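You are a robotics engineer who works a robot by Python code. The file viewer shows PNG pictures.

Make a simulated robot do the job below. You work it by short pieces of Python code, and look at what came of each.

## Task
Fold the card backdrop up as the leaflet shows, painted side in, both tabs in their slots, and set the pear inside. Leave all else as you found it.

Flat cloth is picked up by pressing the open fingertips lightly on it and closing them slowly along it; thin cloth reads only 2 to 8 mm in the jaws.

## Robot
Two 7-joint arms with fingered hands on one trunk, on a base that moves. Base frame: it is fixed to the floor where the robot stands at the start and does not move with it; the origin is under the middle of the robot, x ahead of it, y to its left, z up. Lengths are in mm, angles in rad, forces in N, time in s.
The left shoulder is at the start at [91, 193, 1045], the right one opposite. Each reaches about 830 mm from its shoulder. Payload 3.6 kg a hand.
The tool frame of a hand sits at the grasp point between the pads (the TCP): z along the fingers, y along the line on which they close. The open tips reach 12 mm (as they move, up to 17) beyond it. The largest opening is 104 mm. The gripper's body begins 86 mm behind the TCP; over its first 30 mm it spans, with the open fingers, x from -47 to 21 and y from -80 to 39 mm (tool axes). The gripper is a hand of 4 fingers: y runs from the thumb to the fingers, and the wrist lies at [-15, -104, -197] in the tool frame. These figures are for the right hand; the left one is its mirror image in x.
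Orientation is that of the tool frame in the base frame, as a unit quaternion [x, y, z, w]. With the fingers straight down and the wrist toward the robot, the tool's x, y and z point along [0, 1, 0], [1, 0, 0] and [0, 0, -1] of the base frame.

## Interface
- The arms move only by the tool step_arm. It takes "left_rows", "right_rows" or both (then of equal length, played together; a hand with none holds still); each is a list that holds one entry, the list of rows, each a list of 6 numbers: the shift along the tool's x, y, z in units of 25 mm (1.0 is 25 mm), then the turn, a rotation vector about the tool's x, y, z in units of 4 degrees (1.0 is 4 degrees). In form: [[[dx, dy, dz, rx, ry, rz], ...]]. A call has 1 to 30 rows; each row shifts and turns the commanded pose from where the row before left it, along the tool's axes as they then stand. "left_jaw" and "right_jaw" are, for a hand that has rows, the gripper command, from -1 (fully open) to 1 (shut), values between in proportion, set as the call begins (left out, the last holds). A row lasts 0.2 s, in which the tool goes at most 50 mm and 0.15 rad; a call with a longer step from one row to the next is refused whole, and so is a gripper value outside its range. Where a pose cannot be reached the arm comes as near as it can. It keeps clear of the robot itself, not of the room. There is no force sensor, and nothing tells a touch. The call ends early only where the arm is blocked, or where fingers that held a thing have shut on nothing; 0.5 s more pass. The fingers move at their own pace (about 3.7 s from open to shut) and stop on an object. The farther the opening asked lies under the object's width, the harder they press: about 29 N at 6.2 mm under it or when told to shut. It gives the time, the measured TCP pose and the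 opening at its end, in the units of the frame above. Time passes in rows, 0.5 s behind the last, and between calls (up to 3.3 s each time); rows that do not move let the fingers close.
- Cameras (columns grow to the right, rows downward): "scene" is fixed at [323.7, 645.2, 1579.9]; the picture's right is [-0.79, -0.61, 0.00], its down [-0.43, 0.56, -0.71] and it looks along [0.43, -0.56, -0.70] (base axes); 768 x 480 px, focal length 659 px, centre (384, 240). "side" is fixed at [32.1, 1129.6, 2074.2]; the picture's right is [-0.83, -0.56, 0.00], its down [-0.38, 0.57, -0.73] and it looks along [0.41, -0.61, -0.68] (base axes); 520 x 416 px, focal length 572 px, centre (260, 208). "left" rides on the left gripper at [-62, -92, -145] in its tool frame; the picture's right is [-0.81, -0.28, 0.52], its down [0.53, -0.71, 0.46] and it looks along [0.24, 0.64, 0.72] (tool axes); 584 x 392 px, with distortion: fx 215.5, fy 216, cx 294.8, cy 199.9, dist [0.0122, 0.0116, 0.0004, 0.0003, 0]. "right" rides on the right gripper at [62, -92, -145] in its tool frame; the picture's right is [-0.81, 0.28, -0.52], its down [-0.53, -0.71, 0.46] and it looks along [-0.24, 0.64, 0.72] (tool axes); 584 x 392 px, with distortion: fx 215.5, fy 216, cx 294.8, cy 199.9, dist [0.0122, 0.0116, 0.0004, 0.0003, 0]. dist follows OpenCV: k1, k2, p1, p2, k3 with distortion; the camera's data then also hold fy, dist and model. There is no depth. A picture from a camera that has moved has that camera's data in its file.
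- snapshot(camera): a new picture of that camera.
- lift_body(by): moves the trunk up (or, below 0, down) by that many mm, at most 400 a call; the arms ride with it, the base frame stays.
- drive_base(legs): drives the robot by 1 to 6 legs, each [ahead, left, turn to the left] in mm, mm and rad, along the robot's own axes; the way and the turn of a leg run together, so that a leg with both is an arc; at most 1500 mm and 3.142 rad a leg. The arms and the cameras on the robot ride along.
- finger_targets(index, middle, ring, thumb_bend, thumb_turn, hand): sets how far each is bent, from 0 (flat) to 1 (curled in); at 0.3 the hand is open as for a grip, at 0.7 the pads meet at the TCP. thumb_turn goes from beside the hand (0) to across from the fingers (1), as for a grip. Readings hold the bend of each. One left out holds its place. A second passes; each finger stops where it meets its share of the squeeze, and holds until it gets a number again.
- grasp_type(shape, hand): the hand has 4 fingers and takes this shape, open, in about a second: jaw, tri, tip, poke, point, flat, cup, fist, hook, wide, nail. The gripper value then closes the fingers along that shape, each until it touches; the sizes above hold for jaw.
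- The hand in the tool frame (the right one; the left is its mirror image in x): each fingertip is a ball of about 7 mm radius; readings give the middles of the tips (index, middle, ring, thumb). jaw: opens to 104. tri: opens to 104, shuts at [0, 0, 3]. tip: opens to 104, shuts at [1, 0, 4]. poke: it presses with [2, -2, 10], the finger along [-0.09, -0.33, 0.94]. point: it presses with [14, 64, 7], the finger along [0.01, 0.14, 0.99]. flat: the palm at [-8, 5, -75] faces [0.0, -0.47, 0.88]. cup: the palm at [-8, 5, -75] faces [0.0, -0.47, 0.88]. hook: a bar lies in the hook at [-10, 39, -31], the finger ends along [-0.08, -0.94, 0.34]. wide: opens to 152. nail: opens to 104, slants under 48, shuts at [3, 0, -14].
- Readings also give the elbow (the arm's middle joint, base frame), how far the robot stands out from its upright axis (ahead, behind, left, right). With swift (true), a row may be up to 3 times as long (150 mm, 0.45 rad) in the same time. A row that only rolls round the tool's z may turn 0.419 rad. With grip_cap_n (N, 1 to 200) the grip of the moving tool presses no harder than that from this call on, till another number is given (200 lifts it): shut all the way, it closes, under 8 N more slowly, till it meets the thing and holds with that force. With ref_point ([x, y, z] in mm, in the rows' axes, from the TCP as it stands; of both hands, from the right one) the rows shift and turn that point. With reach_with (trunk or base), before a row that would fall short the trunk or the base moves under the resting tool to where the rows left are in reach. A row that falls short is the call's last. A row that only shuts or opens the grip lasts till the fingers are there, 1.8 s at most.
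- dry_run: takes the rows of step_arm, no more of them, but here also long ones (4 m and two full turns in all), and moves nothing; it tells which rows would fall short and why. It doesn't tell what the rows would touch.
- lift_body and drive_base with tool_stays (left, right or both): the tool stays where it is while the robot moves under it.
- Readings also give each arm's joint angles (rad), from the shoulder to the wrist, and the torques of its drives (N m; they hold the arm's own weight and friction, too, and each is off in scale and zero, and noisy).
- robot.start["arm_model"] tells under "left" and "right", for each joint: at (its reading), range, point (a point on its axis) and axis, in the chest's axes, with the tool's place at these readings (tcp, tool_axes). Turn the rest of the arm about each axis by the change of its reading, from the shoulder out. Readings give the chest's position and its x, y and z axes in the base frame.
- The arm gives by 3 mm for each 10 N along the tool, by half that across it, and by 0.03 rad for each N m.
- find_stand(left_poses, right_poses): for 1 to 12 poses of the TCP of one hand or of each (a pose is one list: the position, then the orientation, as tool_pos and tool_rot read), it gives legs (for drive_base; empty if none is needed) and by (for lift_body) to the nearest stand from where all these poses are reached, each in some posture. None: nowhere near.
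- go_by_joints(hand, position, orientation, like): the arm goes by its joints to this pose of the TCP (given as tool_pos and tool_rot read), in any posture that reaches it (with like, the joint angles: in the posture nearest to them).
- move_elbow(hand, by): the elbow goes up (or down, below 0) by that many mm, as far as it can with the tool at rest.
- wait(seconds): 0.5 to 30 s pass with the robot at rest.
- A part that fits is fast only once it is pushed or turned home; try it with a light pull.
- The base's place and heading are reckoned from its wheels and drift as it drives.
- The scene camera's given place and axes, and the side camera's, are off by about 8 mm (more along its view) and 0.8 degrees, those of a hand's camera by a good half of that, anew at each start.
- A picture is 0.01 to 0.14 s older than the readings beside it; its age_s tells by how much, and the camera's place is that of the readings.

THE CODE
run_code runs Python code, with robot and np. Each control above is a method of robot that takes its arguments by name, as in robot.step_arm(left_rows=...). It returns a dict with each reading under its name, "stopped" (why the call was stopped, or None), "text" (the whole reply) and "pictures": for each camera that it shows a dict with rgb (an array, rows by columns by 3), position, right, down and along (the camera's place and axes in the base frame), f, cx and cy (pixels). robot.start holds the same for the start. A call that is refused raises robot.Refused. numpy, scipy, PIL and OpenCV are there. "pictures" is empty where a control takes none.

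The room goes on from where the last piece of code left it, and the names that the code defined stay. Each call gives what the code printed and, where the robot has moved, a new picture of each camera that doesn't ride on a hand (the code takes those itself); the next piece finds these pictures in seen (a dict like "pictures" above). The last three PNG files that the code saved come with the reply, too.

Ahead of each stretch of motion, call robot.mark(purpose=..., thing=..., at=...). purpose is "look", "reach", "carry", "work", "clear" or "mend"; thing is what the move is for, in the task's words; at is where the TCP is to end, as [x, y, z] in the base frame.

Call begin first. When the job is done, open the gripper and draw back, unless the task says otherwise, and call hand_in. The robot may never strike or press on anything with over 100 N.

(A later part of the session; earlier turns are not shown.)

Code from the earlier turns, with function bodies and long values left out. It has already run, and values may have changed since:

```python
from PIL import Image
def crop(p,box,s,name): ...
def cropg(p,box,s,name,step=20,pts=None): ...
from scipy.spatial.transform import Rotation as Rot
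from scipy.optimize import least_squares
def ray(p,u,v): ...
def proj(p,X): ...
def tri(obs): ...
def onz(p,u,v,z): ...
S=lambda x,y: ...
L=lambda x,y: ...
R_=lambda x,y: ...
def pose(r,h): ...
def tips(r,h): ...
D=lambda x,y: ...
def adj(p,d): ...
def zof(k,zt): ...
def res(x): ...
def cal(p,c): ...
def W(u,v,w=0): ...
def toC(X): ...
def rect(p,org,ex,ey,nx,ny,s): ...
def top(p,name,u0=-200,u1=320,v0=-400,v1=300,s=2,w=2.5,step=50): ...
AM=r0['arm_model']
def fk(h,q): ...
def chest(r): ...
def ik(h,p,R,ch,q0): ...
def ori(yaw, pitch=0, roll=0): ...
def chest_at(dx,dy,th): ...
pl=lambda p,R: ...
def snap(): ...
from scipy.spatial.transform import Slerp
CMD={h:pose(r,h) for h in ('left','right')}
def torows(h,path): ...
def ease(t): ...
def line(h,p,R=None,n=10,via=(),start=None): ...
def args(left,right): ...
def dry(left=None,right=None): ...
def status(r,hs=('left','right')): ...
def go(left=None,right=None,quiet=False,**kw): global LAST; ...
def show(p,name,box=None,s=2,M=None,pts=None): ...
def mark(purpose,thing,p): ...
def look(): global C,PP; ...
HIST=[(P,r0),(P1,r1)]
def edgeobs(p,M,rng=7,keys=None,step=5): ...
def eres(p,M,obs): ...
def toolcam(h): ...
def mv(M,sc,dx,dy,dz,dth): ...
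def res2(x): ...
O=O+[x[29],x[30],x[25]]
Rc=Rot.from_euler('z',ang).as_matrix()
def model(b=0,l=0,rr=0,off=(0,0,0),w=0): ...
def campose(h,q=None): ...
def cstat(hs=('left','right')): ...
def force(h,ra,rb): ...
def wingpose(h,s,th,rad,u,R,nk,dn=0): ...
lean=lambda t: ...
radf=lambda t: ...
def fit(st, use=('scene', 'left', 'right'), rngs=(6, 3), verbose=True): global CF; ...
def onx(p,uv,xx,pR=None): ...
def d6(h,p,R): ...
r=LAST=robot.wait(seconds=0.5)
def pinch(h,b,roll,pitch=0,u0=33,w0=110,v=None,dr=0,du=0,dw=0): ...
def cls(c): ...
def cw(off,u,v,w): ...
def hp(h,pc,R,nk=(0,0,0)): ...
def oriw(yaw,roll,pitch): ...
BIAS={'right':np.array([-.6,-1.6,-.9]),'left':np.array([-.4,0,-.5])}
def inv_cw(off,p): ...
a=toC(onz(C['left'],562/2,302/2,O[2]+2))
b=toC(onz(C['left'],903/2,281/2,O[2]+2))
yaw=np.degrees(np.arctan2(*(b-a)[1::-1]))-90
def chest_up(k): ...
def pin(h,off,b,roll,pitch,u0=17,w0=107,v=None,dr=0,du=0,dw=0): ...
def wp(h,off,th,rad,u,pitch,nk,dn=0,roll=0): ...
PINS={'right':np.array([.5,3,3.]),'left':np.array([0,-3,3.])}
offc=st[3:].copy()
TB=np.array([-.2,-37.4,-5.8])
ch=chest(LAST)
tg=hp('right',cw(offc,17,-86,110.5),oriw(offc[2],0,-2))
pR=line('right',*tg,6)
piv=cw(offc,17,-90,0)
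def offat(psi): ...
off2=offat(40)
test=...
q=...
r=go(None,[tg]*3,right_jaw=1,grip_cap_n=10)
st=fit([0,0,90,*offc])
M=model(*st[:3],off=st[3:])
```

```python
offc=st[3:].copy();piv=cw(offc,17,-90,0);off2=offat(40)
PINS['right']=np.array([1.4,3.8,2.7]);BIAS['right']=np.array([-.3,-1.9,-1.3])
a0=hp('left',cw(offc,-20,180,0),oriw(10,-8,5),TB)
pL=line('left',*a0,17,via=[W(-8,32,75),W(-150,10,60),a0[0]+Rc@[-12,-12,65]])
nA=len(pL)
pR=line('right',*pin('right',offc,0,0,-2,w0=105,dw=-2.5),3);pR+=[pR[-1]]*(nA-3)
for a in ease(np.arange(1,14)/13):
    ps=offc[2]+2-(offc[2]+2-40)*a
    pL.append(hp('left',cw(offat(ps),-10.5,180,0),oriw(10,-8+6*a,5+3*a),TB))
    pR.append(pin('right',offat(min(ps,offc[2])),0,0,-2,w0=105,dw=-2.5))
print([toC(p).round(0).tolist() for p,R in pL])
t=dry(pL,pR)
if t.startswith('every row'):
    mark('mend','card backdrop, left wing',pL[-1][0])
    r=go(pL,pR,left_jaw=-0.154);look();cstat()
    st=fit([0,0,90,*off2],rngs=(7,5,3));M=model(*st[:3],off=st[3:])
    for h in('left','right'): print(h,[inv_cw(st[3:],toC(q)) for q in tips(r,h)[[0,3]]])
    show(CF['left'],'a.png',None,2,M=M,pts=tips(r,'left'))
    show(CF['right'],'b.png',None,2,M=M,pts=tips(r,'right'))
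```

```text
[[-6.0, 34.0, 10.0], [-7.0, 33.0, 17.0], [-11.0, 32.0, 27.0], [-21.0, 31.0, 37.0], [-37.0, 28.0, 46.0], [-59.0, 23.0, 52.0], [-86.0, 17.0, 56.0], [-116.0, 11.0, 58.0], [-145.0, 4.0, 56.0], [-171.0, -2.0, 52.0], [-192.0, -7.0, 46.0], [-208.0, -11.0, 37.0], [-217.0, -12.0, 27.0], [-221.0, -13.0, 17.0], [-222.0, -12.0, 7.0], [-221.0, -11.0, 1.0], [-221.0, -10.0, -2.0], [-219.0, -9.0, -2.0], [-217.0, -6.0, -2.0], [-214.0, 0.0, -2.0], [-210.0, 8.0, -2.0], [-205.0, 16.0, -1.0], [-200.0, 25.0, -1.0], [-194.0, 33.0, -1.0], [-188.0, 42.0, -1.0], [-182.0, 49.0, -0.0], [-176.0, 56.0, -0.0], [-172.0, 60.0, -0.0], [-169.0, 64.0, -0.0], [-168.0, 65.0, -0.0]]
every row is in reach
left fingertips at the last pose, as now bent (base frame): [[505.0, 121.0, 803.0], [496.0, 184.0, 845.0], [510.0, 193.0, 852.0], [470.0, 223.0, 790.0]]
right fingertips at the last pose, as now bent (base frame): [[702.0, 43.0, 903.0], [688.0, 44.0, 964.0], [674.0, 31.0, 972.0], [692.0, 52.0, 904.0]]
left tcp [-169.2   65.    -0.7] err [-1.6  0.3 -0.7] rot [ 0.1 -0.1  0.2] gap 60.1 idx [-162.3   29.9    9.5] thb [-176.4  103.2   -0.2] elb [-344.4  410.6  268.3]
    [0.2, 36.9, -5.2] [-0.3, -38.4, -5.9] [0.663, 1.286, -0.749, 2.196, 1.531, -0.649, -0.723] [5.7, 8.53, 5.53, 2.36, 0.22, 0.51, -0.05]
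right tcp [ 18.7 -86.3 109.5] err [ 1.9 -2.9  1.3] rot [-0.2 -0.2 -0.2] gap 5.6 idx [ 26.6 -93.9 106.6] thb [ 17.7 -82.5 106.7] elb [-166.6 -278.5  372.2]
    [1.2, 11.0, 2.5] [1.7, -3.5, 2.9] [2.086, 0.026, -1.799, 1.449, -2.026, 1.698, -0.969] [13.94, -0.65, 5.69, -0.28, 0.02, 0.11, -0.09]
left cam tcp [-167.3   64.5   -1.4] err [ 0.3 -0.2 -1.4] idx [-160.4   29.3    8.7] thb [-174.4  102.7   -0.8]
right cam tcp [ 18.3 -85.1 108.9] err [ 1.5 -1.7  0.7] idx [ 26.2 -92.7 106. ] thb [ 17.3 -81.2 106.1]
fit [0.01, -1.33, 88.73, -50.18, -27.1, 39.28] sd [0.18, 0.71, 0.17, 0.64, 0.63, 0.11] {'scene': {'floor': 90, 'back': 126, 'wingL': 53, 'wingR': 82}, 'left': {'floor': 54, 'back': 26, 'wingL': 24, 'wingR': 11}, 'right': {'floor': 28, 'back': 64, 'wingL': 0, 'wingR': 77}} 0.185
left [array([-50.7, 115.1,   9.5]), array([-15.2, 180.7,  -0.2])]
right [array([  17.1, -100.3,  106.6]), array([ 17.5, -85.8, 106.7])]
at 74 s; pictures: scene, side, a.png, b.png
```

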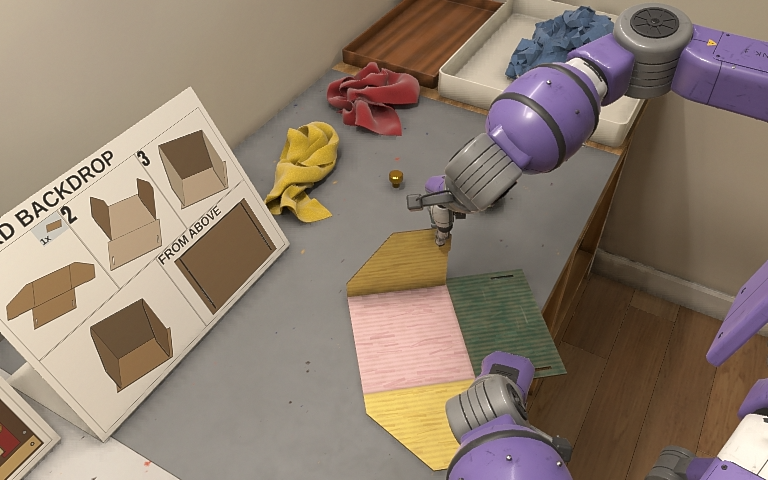

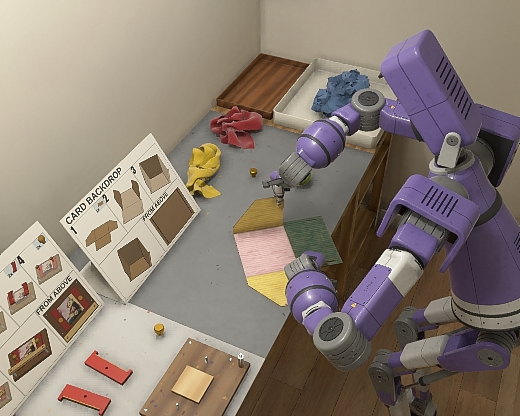

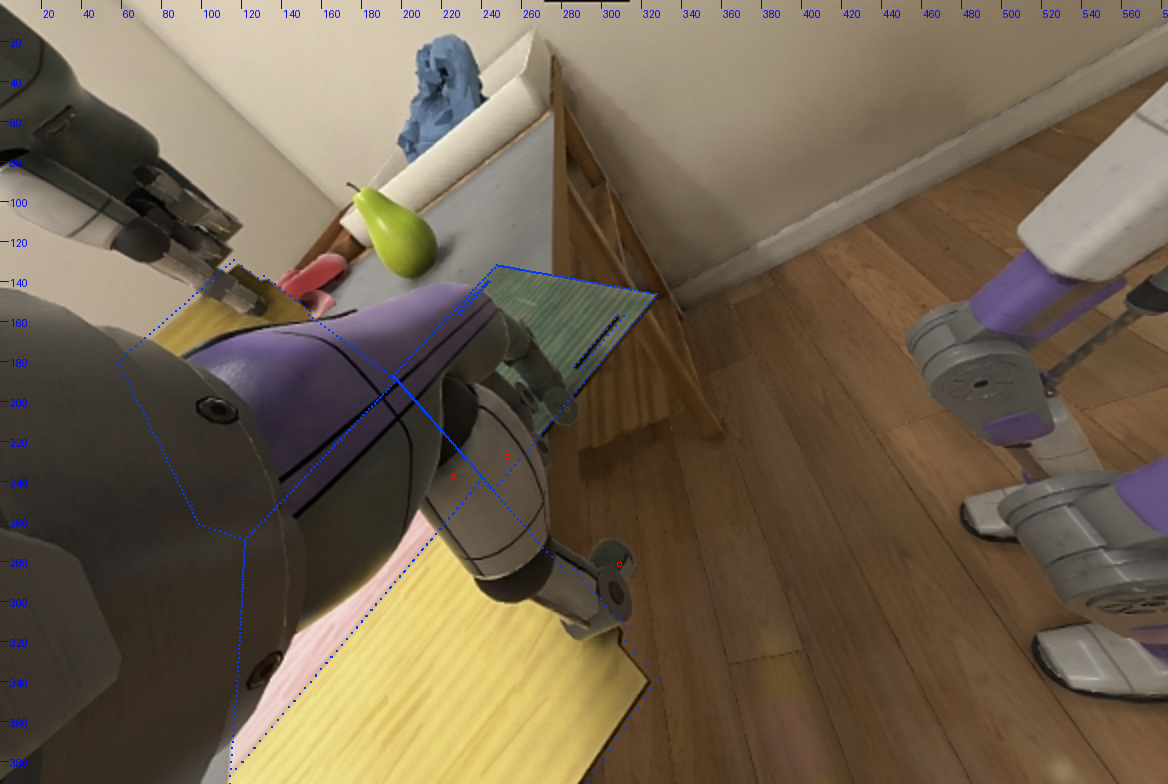

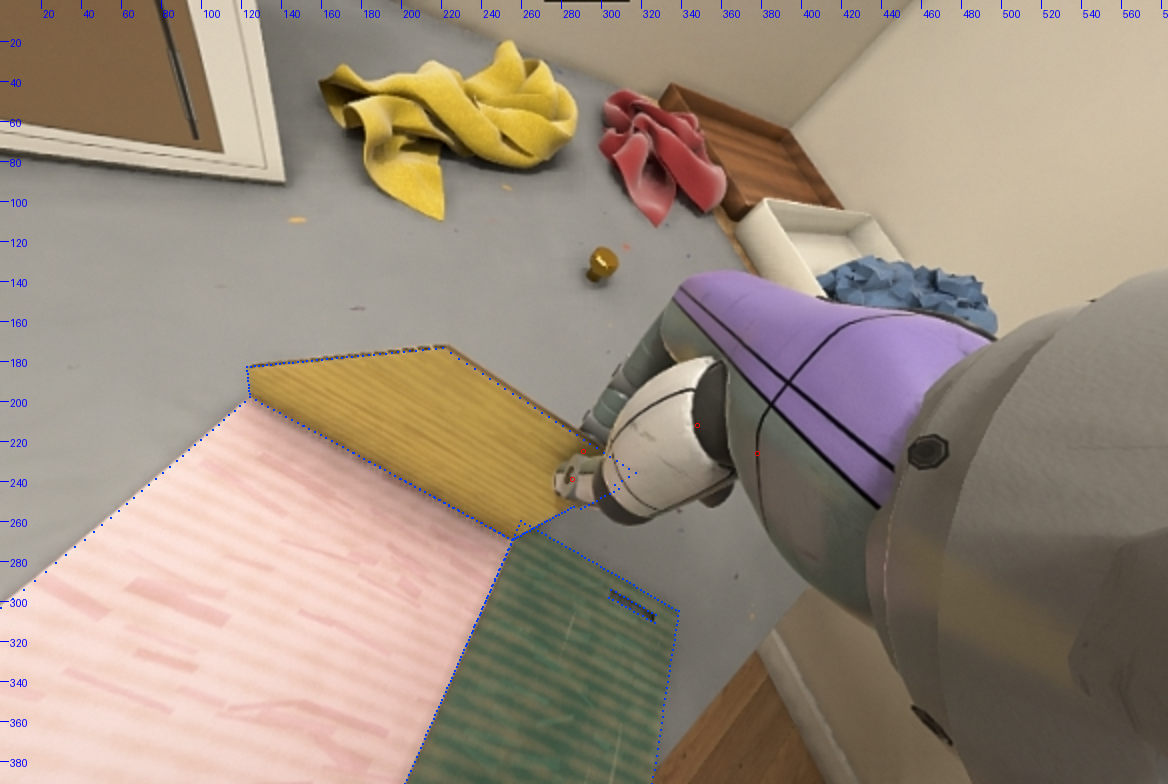

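```python
off2=st[3:].copy();TB=np.array([-.2,-37.8,-5.8])
def lp(th):
    a=np.radians(th);rad=np.interp(th,[0,20,45,75],[120,119,115,112]);dn=np.interp(th,[0,20,45,75],[17,13,10,9])
    yaw=np.interp(th,[0,12,75],[7,7,off2[2]]);u=np.interp(th,[0,45,75],[13,15,17]);pi=np.interp(th,[0,30,75],[8,8,2])
    return hp('left',cw(off2,u,89.2+rad*np.cos(a)+dn*np.sin(a),1+rad*np.sin(a)-dn*np.cos(a)),oriw(yaw,0,pi),TB)
R0=lp(0)[1]
pL=line('left',*lp(0),9,via=[hp('left',cw(off2,*v),R0,TB)[0] for v in[(-24,215,-4),(-8,232,-20),(13,222,-17)]])
pL2=[lp(t) for t in 75*ease(np.arange(1,22)/21)]
q=np.array(LAST['left_joint angles'])
for p,R in (pL+pL2)[::3]+[pL2[-1]]:
    q,e,m,pts=ik('left',p,R,ch,q);print(inv_cw(off2,toC(p)),q.round(2).tolist(),round(e,1),round(m,2),'elbow',toC(pts[3]),'wr',toC(pts[5]))
t=dry(pL+pL2)
if t.startswith('every row'):
    mark('work','card backdrop, left wing',pL2[8][0])
    r=go(pL+pL2[:9]);look();cstat()
    st=fit([0,30,89,*off2],rngs=(7,5,3));M=model(*st[:3],off=st[3:])
    for h in('left','right'): print(h,[inv_cw(st[3:],toC(q)) for q in tips(r,h)[[0,3]]])
    show(CF['left'],'a.png',None,2,M=M,pts=tips(r,'left'))
```

```text
[-34.1 150.3  -0.7] [0.65, 1.31, -0.75, 2.2, 1.56, -0.64, -0.75] 0.0 0.31 elbow [-346.8  411.9  273.9] wr [-173.4  200.2  179.4]
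[-29.6 185.1 -11.8] [0.55, 1.42, -0.76, 2.19, 1.72, -0.52, -0.98] 0.0 0.32 elbow [-357.5  423.2  305.9] wr [-191.7  229.7  168.6]
[ -8.7 182.5 -16.5] [0.57, 1.4, -0.73, 2.12, 1.81, -0.58, -1.1] 0.0 0.4 elbow [-355.7  421.1  298.4] wr [-173.6  240.5  164.1]
[ -6.9 176.6 -14.8] [0.59, 1.38, -0.73, 2.11, 1.79, -0.6, -1.08] 0.0 0.4 elbow [-353.7  419.3  293.1] wr [-168.4  237.   165.9]
[ -6.6 177.2   0.4] [0.6, 1.41, -0.71, 2.15, 1.81, -0.6, -1.06] 0.0 0.37 elbow [-353.7  422.2  305.3] wr [-168.5  237.6  181.1]
[ -3.9 171.8  28.3] [0.62, 1.48, -0.69, 2.22, 1.79, -0.56, -0.92] 0.0 0.3 elbow [-354.1  426.2  327. ] wr [-171.7  234.9  209. ]
[  1.6 155.2  58. ] [0.66, 1.51, -0.65, 2.3, 1.59, -0.55, -0.55] 0.0 0.21 elbow [-352.8  427.1  337. ] wr [-174.2  221.   240.1]
[  7.6 131.8  81.4] [0.75, 1.42, -0.6, 2.35, 1.33, -0.71, -0.14] 0.1 0.16 elbow [-343.6  421.6  315.6] wr [-169.2  195.5  268.2]
[ 13.1 108.5  95.8] [0.85, 1.29, -0.59, 2.37, 1.17, -0.91, 0.1] 0.1 0.15 elbow [-325.5  408.   282.8] wr [-160.7  170.1  286.4]
[ 16.7  92.3 101.9] [0.93, 1.19, -0.6, 2.36, 1.1, -1.05, 0.22] 0.1 0.16 elbow [-308.9  393.9  261.3] wr [-153.3  152.2  294.8]
[ 17.5  88.6 102.9] [0.94, 1.17, -0.6, 2.35, 1.08, -1.08, 0.24] 0.1 0.16 elbow [-305.1  390.4  256.8] wr [-151.5  148.2  296.3]
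every row is in reach
left fingertips at the last pose, as now bent (base frame): [[593.0, 145.0, 908.0], [567.0, 180.0, 949.0], [576.0, 194.0, 957.0], [537.0, 195.0, 907.0]]
left tcp [-153.8   97.6   47.4] err [-0.9 -0.3 -1.2] rot [-0.2 -0.1 -0.1] gap 60.1 idx [-143.8   63.3   57.8] thb [-164.7  134.9   47.7] elb [-356.3  431.8  336.4]
    [0.2, 36.9, -5.2] [-0.3, -38.4, -5.9] [0.621, 1.511, -0.658, 2.274, 1.677, -0.52, -0.703] [5.7, 9.52, 5.95, 1.66, 0.32, 0.88, -0.09]
left cam tcp [-152.    97.8   46.1] err [ 0.9 -0.1 -2.5] idx [-142.    63.5   56.5] thb [-163.   135.1   46.6]
right cam tcp [ 17.4 -86.1 107.3] err [ 0.7 -2.7 -0.9] idx [ 25.3 -93.7 104.4] thb [ 16.4 -82.3 104.5]
fit [-1.21, 27.76, 90.98, -49.82, -28.77, 39.12] sd [0.21, 0.31, 0.19, 0.71, 0.68, 0.12] {'scene': {'floor': 43, 'back': 83, 'wingL': 15, 'wingR': 80}, 'left': {'floor': 32, 'back': 1, 'wingL': 43, 'wingR': 8}, 'right': {'floor': 19, 'back': 40, 'wingL': 0, 'wingR': 79}} 0.382
left [array([-14.9, 130.7,  57.8]), array([ 14.2, 199.5,  47.7])]
right [array([ 17.6, -98.4, 104.8]), array([ 17.8, -83.9, 104.8])]
at 78 s; pictures: scene, side, a.png
```

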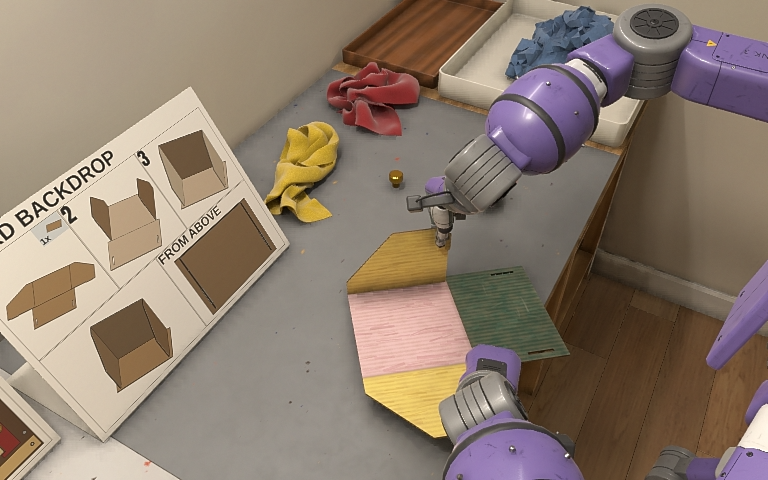

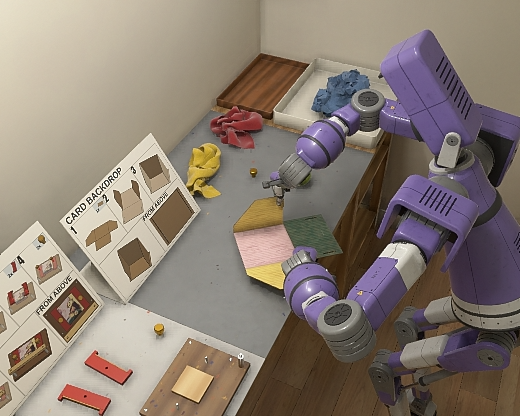

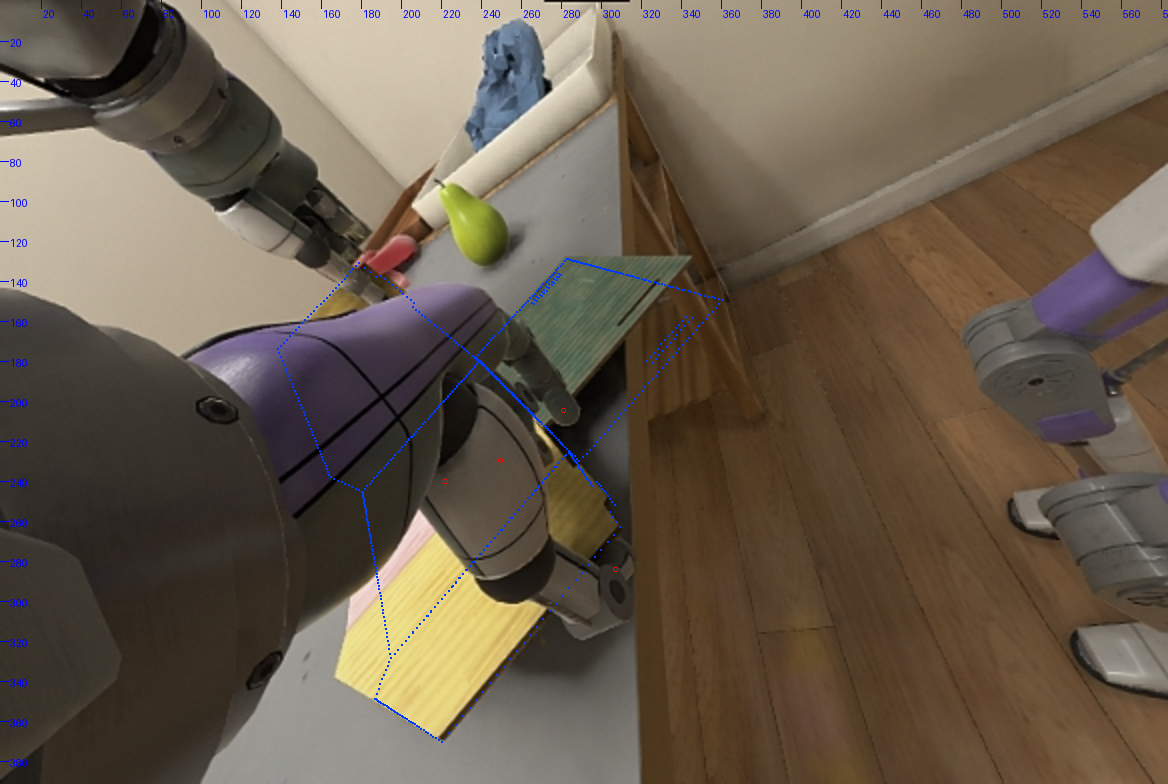

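```python
def model2(x,w=0):
    # back, left, right, du, dv, yaw, tilt about the card's u axis, rise of the middle, floor pitch
    M=model(*x[:3],off=(0,0,0),w=w);Rt=Rot.from_euler('ZXY',[x[5],x[6],x[8]],degrees=True).as_matrix()
    return {k:[W(*(Rt@toC(q)+[x[3],x[4],x[7]])) for q in v] for k,v in M.items()}
def fit2(st,use=('scene','left','right'),rngs=(7,5,3),sig=(20,20,20,20,20,20,10,10,1)):
    x=np.concatenate([st,np.zeros(6*len(use))]).astype(float);st=np.array(st,float)
    for rng in rngs:
        M=model2(x);ob={c:edgeobs(adj(C[c],x[9+6*i:15+6*i]),M,rng) for i,c in enumerate(use)}
        def f(x):
            M=model2(x);out=[(x[:9]-st)/np.array(sig)]
            for i,c in enumerate(use):
                d=x[9+6*i:15+6*i];k=1 if c in('left','right') else .3
                e=eres(adj(C[c],d),M,ob[c]);out+=[np.sign(e)*np.sqrt(np.log1p(e*e)),d[:3]/(.8*k),d[3:]/np.radians(.2*k)]
            return np.concatenate(out)
        s=least_squares(f,x,x_scale='jac',max_nfev=20);x=s.x
    global CF;CF=dict(C);CF.update({c:adj(C[c],x[9+6*i:15+6*i]) for i,c in enumerate(use)})
    print('fit',x[:9].round(2).tolist(),'sd',np.sqrt(np.diag(np.linalg.inv(s.jac.T@s.jac)))[:9].round(2).tolist(),{c:{k:sum(o[0]==k for o in ob[c]) for k in('floor','back','wingL','wingR')} for c in use},round(s.cost/len(s.fun),3))
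    return x[:9]
s2=fit2([0,3,80,*off2,10,17,0]);M=model2(s2)
status(r);print(force('right',HIST[19][1],r))
for k,v in M.items(): print(k,[inv_cw(off2,toC(q)).round(0).tolist() for q in v])
show(CF['left'],'a.png',None,2,M=M,pts=tips(r,'left'))
show(CF['right'],'b.png',None,2,M=M,pts=tips(r,'right'))
show(CF['scene'],'c.png',(330,200,590,460),4,M=M,pts=tips(r,'right'))
```

```text
fit [-0.62, 4.46, 80.03, -47.17, -31.88, 38.67, 9.51, 18.74, 0.86] sd [0.35, 0.23, 1.27, 0.66, 0.64, 0.1, 0.12, 0.65, 0.25] {'scene': {'floor': 83, 'back': 120, 'wingL': 54, 'wingR': 43}, 'left': {'floor': 83, 'back': 19, 'wingL': 63, 'wingR': 10}, 'right': {'floor': 22, 'back': 63, 'wingL': 0, 'wingR': 35}} 0.227
left tcp [-153.8   97.6   47.4] err [-0.9 -0.3 -1.2] rot [-0.2 -0.1 -0.1] gap 60.1 idx [-143.8   63.3   57.8] thb [-164.7  134.9   47.7] elb [-356.3  431.8  336.4]
    [0.2, 36.9, -5.2] [-0.3, -38.4, -5.9] [0.621, 1.511, -0.658, 2.274, 1.677, -0.52, -0.703] [5.7, 9.52, 5.95, 1.66, 0.32, 0.88, -0.09]
right tcp [ 17.9 -86.4 107.6] err [ 1.2 -3.  -0.6] rot [-0.3 -0.1  0.1] gap 5.5 idx [ 25.9 -94.  104.8] thb [ 16.9 -82.6 104.8] elb [-167.6 -282.3  369.2]
    [1.2, 11.0, 2.5] [1.7, -3.5, 2.9] [2.082, 0.024, -1.801, 1.447, -2.028, 1.696, -0.97] [15.79, -0.42, 6.28, -0.12, -0.22, 0.06, -0.04]
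[1.  0.4 1.5]
floor [[0.0, 95.0, 38.0], [-130.0, 96.0, 39.0], [-132.0, -105.0, 6.0], [-2.0, -107.0, 4.0]]
back [[0.0, 82.0, 35.0], [158.0, 81.0, 31.0], [156.0, -95.0, 2.0], [-2.0, -94.0, 6.0]]
wingL [[1.0, 82.0, 35.0], [2.0, 155.0, 54.0], [-1.0, 156.0, 54.0], [-1.0, 187.0, 62.0], [2.0, 188.0, 62.0], [2.0, 202.0, 65.0], [88.0, 202.0, 63.0], [158.0, 111.0, 39.0], [158.0, 81.0, 31.0]]
slotL [[-74.0, 81.0, 36.0], [-112.0, 81.0, 37.0], [-112.0, 86.0, 38.0], [-74.0, 85.0, 37.0]]
wingR [[-1.0, -94.0, 6.0], [1.0, -119.0, 77.0], [-2.0, -119.0, 78.0], [-2.0, -130.0, 108.0], [1.0, -130.0, 109.0], [2.0, -135.0, 123.0], [87.0, -136.0, 121.0], [157.0, -105.0, 31.0], [156.0, -95.0, 2.0]]
slotR [[-76.0, -91.0, 7.0], [-114.0, -91.0, 8.0], [-114.0, -96.0, 7.0], [-76.0, -96.0, 7.0]]
at 78 s; pictures: a.png, b.png, c.png
```

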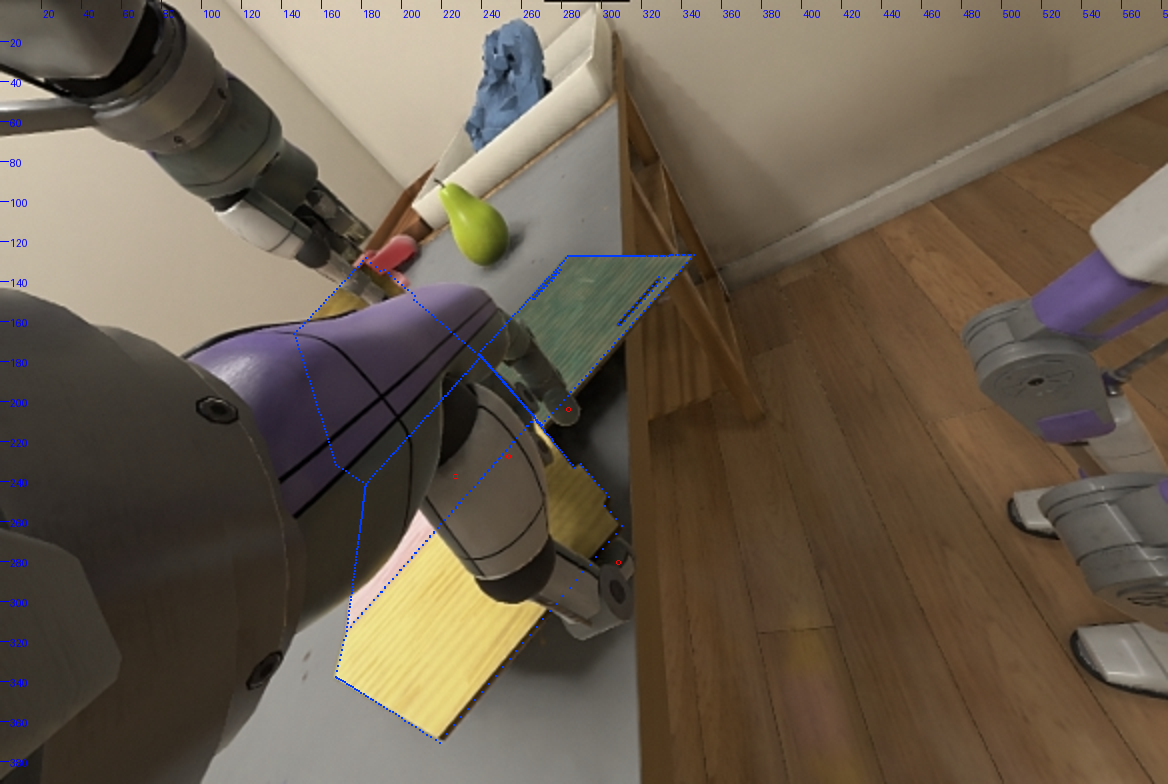

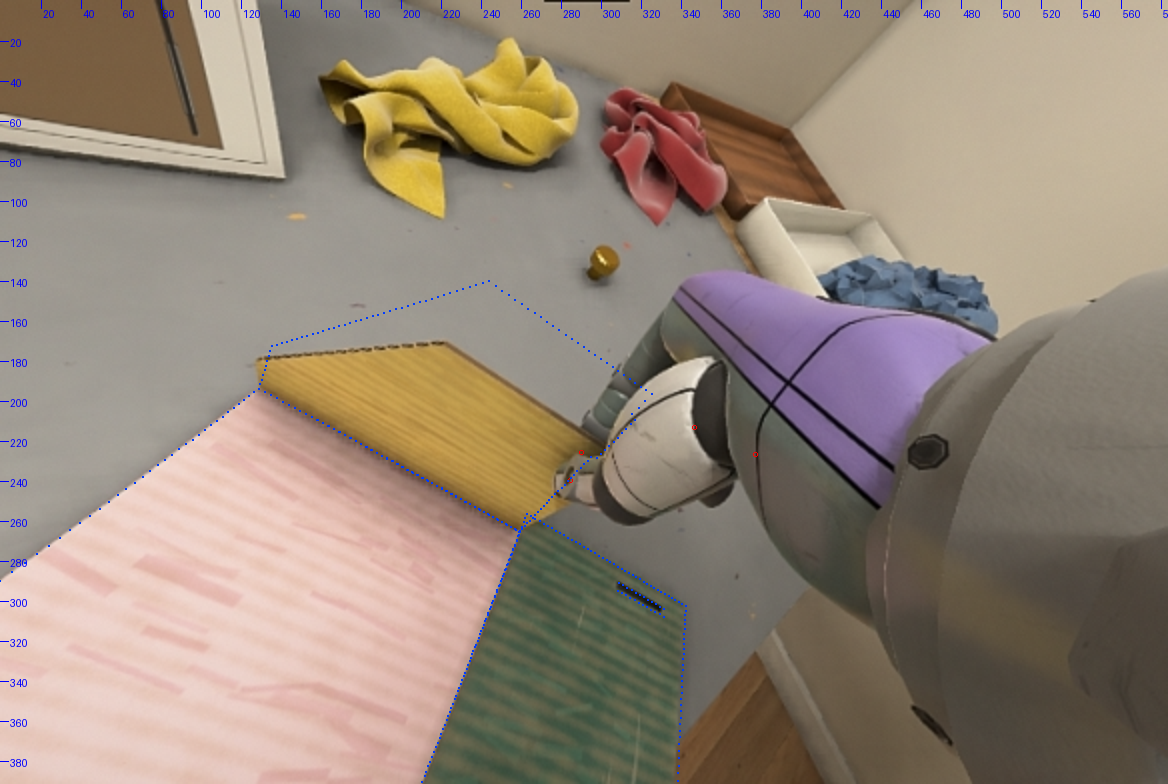

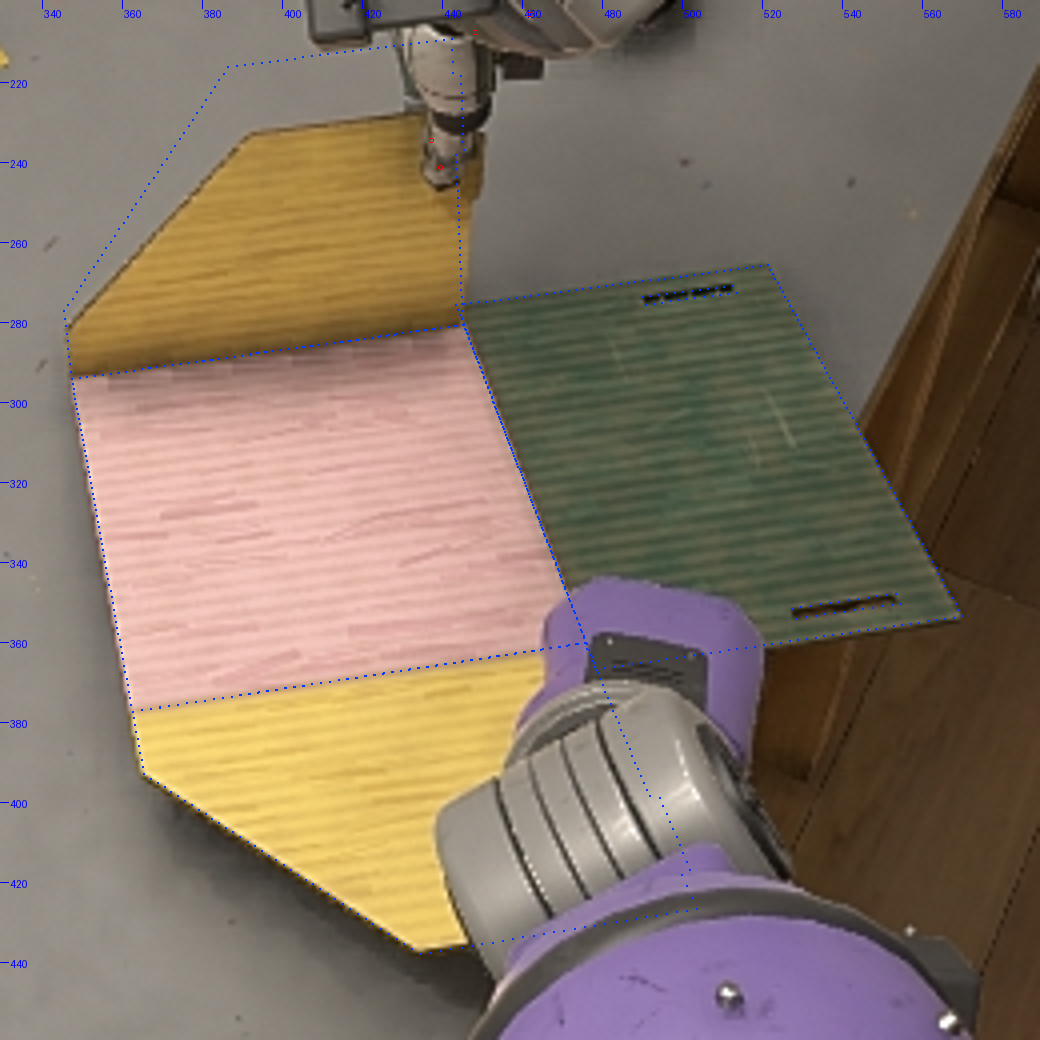

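```python
s2[2]=100;s2=fit2(s2,rngs=(5,3));M=model2(s2)
def inwing(M,k,X):
    p=M[k];eu=(p[8]-p[0]);eu/=np.linalg.norm(eu);er=p[5]-p[0];er/=np.linalg.norm(er);n=np.cross(eu,er)*(1 if k=='wingL' else -1)
    return np.array([(X-p[0])@e for e in(eu,er,n)])+[.5,0,0]
def mtips(h,PPi=None,ri=None):
    ri=ri or LAST;p,R=campose(h,(PPi or PP)[h]);return (p+np.array(ri[h+'_fingertips'])@R.T+tips(ri,h))/2
def rel(M):
    for h,k in(('left','wingL'),('right','wingR')): print(h,'index',inwing(M,k,mtips(h)[0]),'thumb',inwing(M,k,mtips(h)[3]))
rel(M)
for k,v in M.items(): print(k,[inv_cw(off2,toC(q)).round(0).tolist() for q in v])
ims=[Image.fromarray(np.asarray(HIST[i][0]['right']['rgb']).astype(np.uint8)).crop((200,160,320,290)).resize((600,650),Image.BICUBIC) for i in(-3,-2,-1)]
im=Image.new('RGB',(1800,650));[im.paste(a,(600*i,0)) for i,a in enumerate(ims)];im.save('a.png')
```

```text
fit [-0.11, 4.81, 101.54, -47.02, -32.31, 38.67, 9.56, 18.01, 1.27] sd [0.32, 0.23, 0.19, 0.65, 0.63, 0.1, 0.12, 0.63, 0.24] {'scene': {'floor': 83, 'back': 120, 'wingL': 54, 'wingR': 81}, 'left': {'floor': 84, 'back': 19, 'wingL': 64, 'wingR': 8}, 'right': {'floor': 22, 'back': 62, 'wingL': 0, 'wingR': 77}} 0.196
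left index [-15.4  51.    9.6] thumb [ 13.5 115.5 -16.5]
right index [15.8 99.6 -8.7] thumb [ 16.  100.1   5.8]
floor [[0.0, 94.0, 37.0], [-130.0, 95.0, 40.0], [-132.0, -106.0, 6.0], [-2.0, -107.0, 3.0]]
back [[0.0, 82.0, 35.0], [158.0, 81.0, 31.0], [156.0, -95.0, 1.0], [-2.0, -94.0, 5.0]]
wingL [[1.0, 82.0, 35.0], [2.0, 154.0, 53.0], [-1.0, 156.0, 54.0], [-1.0, 186.0, 62.0], [2.0, 188.0, 62.0], [2.0, 202.0, 66.0], [88.0, 201.0, 63.0], [158.0, 110.0, 39.0], [158.0, 81.0, 31.0]]
slotL [[-74.0, 80.0, 36.0], [-112.0, 80.0, 37.0], [-112.0, 85.0, 38.0], [-74.0, 85.0, 37.0]]
wingR [[-1.0, -94.0, 5.0], [1.0, -92.0, 80.0], [-2.0, -92.0, 82.0], [-2.0, -91.0, 113.0], [1.0, -91.0, 115.0], [2.0, -90.0, 129.0], [88.0, -91.0, 127.0], [157.0, -94.0, 32.0], [156.0, -95.0, 1.0]]
slotR [[-76.0, -92.0, 7.0], [-114.0, -91.0, 8.0], [-114.0, -96.0, 7.0], [-76.0, -97.0, 6.0]]
at 78 s; pictures: a.png
```

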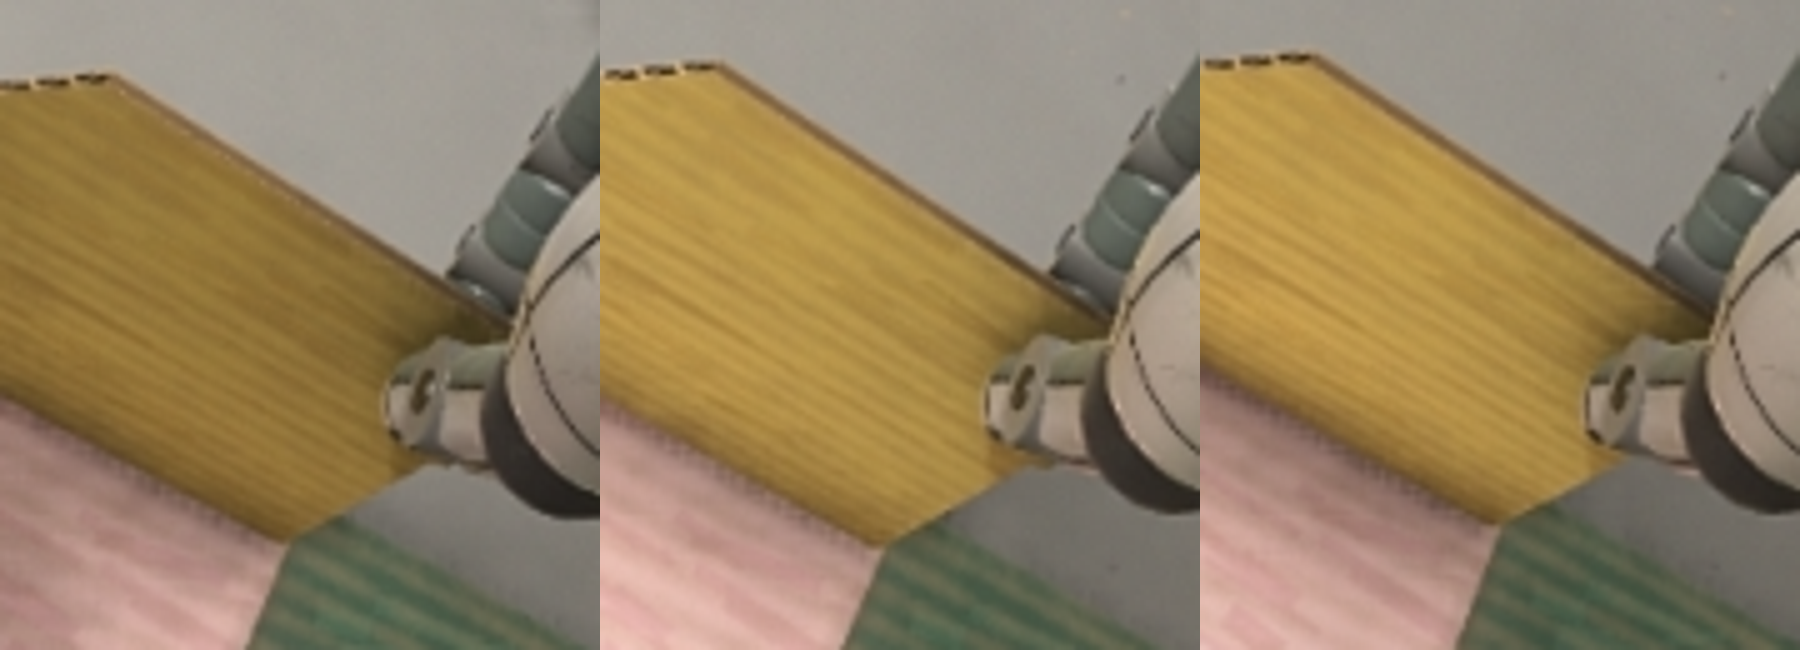

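```python
off3=np.array([*cw(off2,-1,-5,0)[:2],38.7])
tb=toC(CMD['left'][0]+CMD['left'][1]@TB)+BIAS['left'];tbc=inv_cw(off3,tb);print(tbc)
sl=Slerp([0,1],Rot.from_matrix([CMD['left'][1],oriw(off3[2],0,10)]))
pL=[hp('left',cw(off3,*(tbc+a*np.array([1.5,1.5,0]))),sl(a).as_matrix()@Rot.from_euler('x',-3*np.sin(np.pi*a),degrees=True).as_matrix(),TB) for a in ease(np.arange(1,9)/8)]
t=dry(pL)
if t.startswith('every row'):
    mark('work','card backdrop, left wing',pL[-1][0])
    r=go(pL,left_jaw=0.3,grip_cap_n=10);look()
    s2=fit2(s2);M=model2(s2);rel(M)
    show(CF['left'],'a.png',(200,130,400,350),5,M=M,pts=tips(r,'left'))
```

```text
[ 13.3 202.4  48.6]
every row is in reach
left fingertips at the last pose, as now bent (base frame): [[538.0, 192.0, 860.0], [509.0, 231.0, 895.0], [517.0, 246.0, 902.0], [483.0, 243.0, 848.0]]
left tcp [-139.9  107.4   48.6] err [-0.6  0.4 -1.3] rot [ 0.1 -0.1 -0.2] gap 39.2 idx [-127.3   89.2   66.7] thb [-159.7  129.2   59.8] elb [-355.5  431.2  362.3]
    [-1.4, 24.9, -14.0] [-1.9, -27.0, -16.1] [0.625, 1.607, -0.789, 2.395, 0.684, -0.328, 0.49] [5.15, 9.34, 5.31, 1.85, -0.07, 0.72, -0.05]
fit [-0.48, 5.49, 102.76, -47.85, -31.95, 38.66, 11.16, 21.07, 1.24] sd [0.28, 0.2, 0.19, 0.64, 0.63, 0.1, 0.11, 0.62, 0.21] {'scene': {'floor': 87, 'back': 119, 'wingL': 56, 'wingR': 82}, 'left': {'floor': 111, 'back': 49, 'wingL': 45, 'wingR': 44}, 'right': {'floor': 24, 'back': 60, 'wingL': 0, 'wingR': 77}} 0.165
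left index [13.3 61.5  9. ] thumb [ 13.4 108.8 -12.3]
right index [15.6 99.3 -9.1] thumb [15.8 99.7  5.4]
at 80 s; pictures: scene, side, a.png
```

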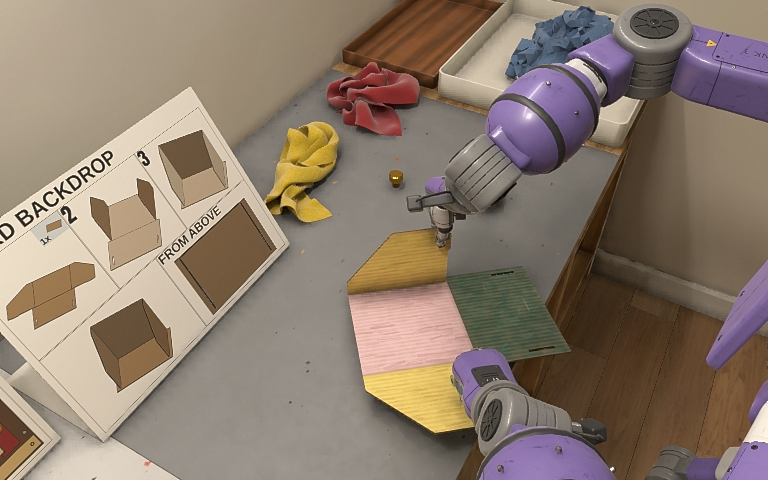

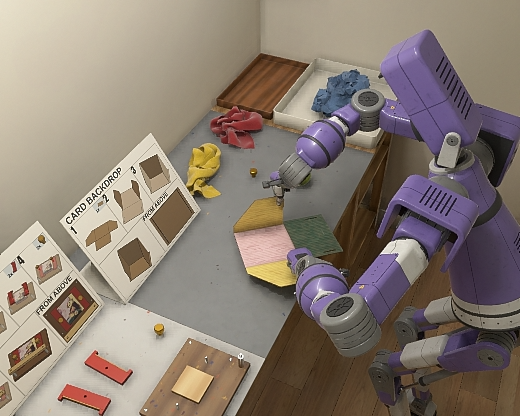

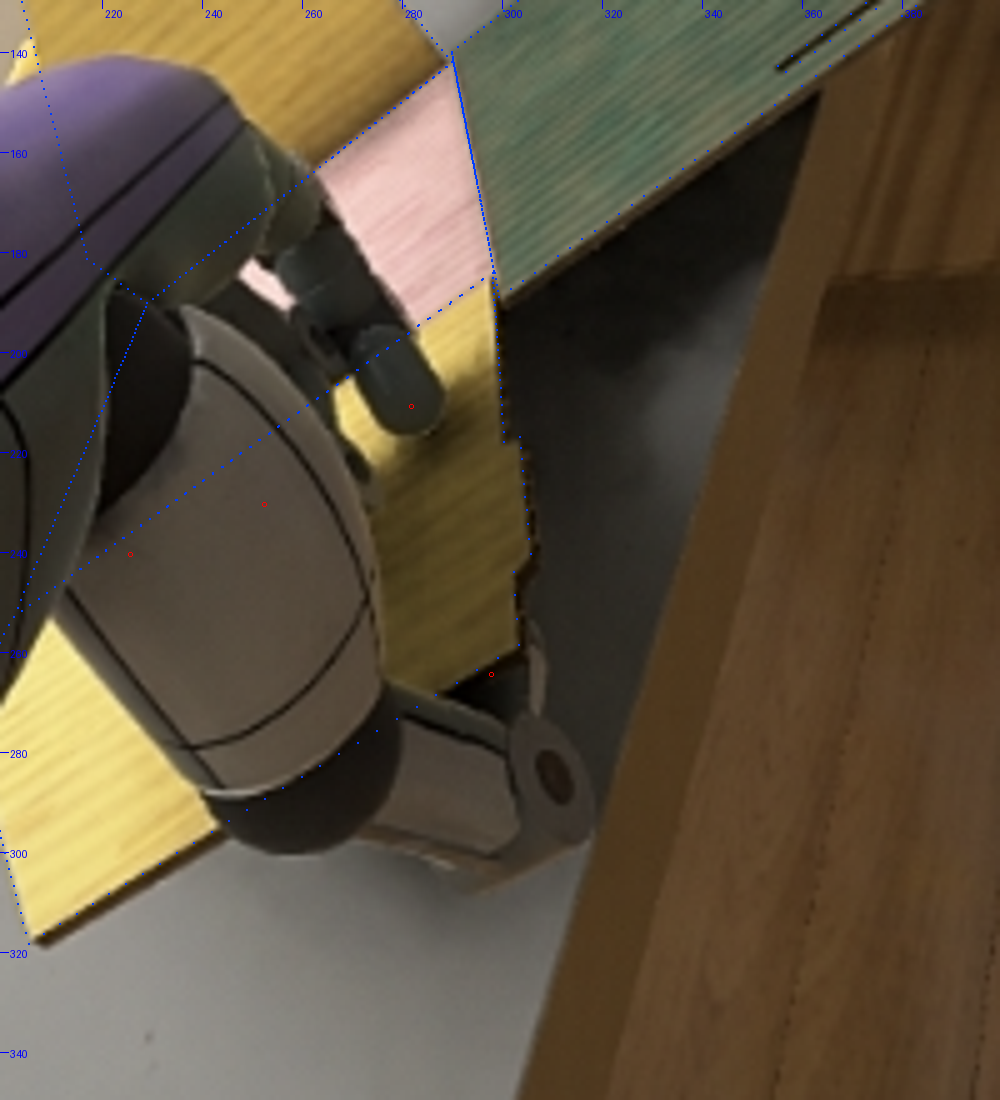

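```python
TB2=np.array([-1.7,-27,-16.])
hR=toC(M['back'][3]);off3=np.array([*cw([hR[0],hR[1],38.66],0,89.2,0)[:2],38.66])
def thumbpos(al,sg,r_=109,n=12.3):
    al,sg=np.radians([al,sg]);return np.array([14,-89.2+178.4*np.cos(al)+r_*np.cos(sg)+n*np.sin(sg),2+191*np.sin(al)+r_*np.sin(sg)-n*np.cos(sg)])
cur=inv_cw(off3,toC(CMD['left'][0]+CMD['left'][1]@TB2)+BIAS['left']);d0=cur-thumbpos(11.16,16.65);print(off3,cur,d0)
pL=[];pR=[]
for a in ease(np.arange(1,15)/14):
    sg=16.65+(50-16.65)*a;f=max(0,1-a/.8)
    pL.append(hp('left',cw(off3,*(thumbpos(11.16*f,sg)+d0*f)),oriw(off3[2],0,26.65-sg),TB2))
    pR.append((CMD['right'][0]+[0,0,-4*(1-f)],CMD['right'][1]))
t=dry(pL,pR)
if t.startswith('every row'):
    mark('work','card backdrop, left wing',pL[-1][0])
    r=go(pL,pR);look()
    s2=fit2([0,50,92,*off3,0,0,0]);M=model2(s2);rel(M)
    show(CF['left'],'a.png',None,2,M=M,pts=tips(r,'left'))
```

```text
[-48.6 -30.9  38.7] [ 13.3 194.   60.5] [-0.7  0.2  2.1]
every row is in reach
left fingertips at the last pose, as now bent (base frame): [[542.0, 186.0, 855.0], [540.0, 204.0, 897.0], [551.0, 215.0, 905.0], [508.0, 218.0, 877.0]]
right fingertips at the last pose, as now bent (base frame): [[702.0, 43.0, 899.0], [688.0, 43.0, 961.0], [675.0, 31.0, 968.0], [692.0, 52.0, 900.0]]
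left tcp [-130.7   96.4   52.3] err [-0.9  0.2 -0.4] rot [-0.  -0.1 -0.1] gap 36.2 idx [-114.1   73.3   55.3] thb [-143.4  108.7   76.1] elb [-276.8  370.9  236.2]
    [-1.4, 24.9, -14.0] [-2.2, -25.5, -15.0] [1.066, 1.049, -0.777, 2.258, 1.1, -1.51, 0.227] [9.41, 5.23, 6.02, 2.11, -0.1, 0.49, -0.01]
right tcp [ 16.3 -86.  106.1] err [-0.4 -2.6  1.9] rot [ 0.  -0.  -0.3] gap 5.6 idx [ 24.2 -93.6 103.2] thb [ 15.  -83.8 104.6] elb [-170.4 -280.8  370.9]
    [1.2, 11.0, 2.5] [0.4, -2.4, 1.6] [2.079, 0.026, -1.801, 1.45, -2.03, 1.691, -0.965] [14.42, 0.05, 5.23, -0.1, -0.09, -0.16, -0.06]
fit [0.38, 45.1, 94.8, -46.37, -32.43, 38.92, 1.25, 2.31, 0.82] sd [0.34, 0.23, 0.18, 0.65, 0.67, 0.11, 0.14, 0.6, 0.29] {'scene': {'floor': 30, 'back': 98, 'wingL': 43, 'wingR': 81}, 'left': {'floor': 98, 'back': 70, 'wingL': 42, 'wingR': 64}, 'right': {'floor': 31, 'back': 64, 'wingL': 0, 'wingR': 77}} 0.178
left index [13.  60.1  8.1] thumb [ 12.4 106.8 -10.8]
right index [ 16.1 100.   -8.9] thumb [ 15.1 102.2   4.3]
at 83 s; pictures: scene, side, a.png
```

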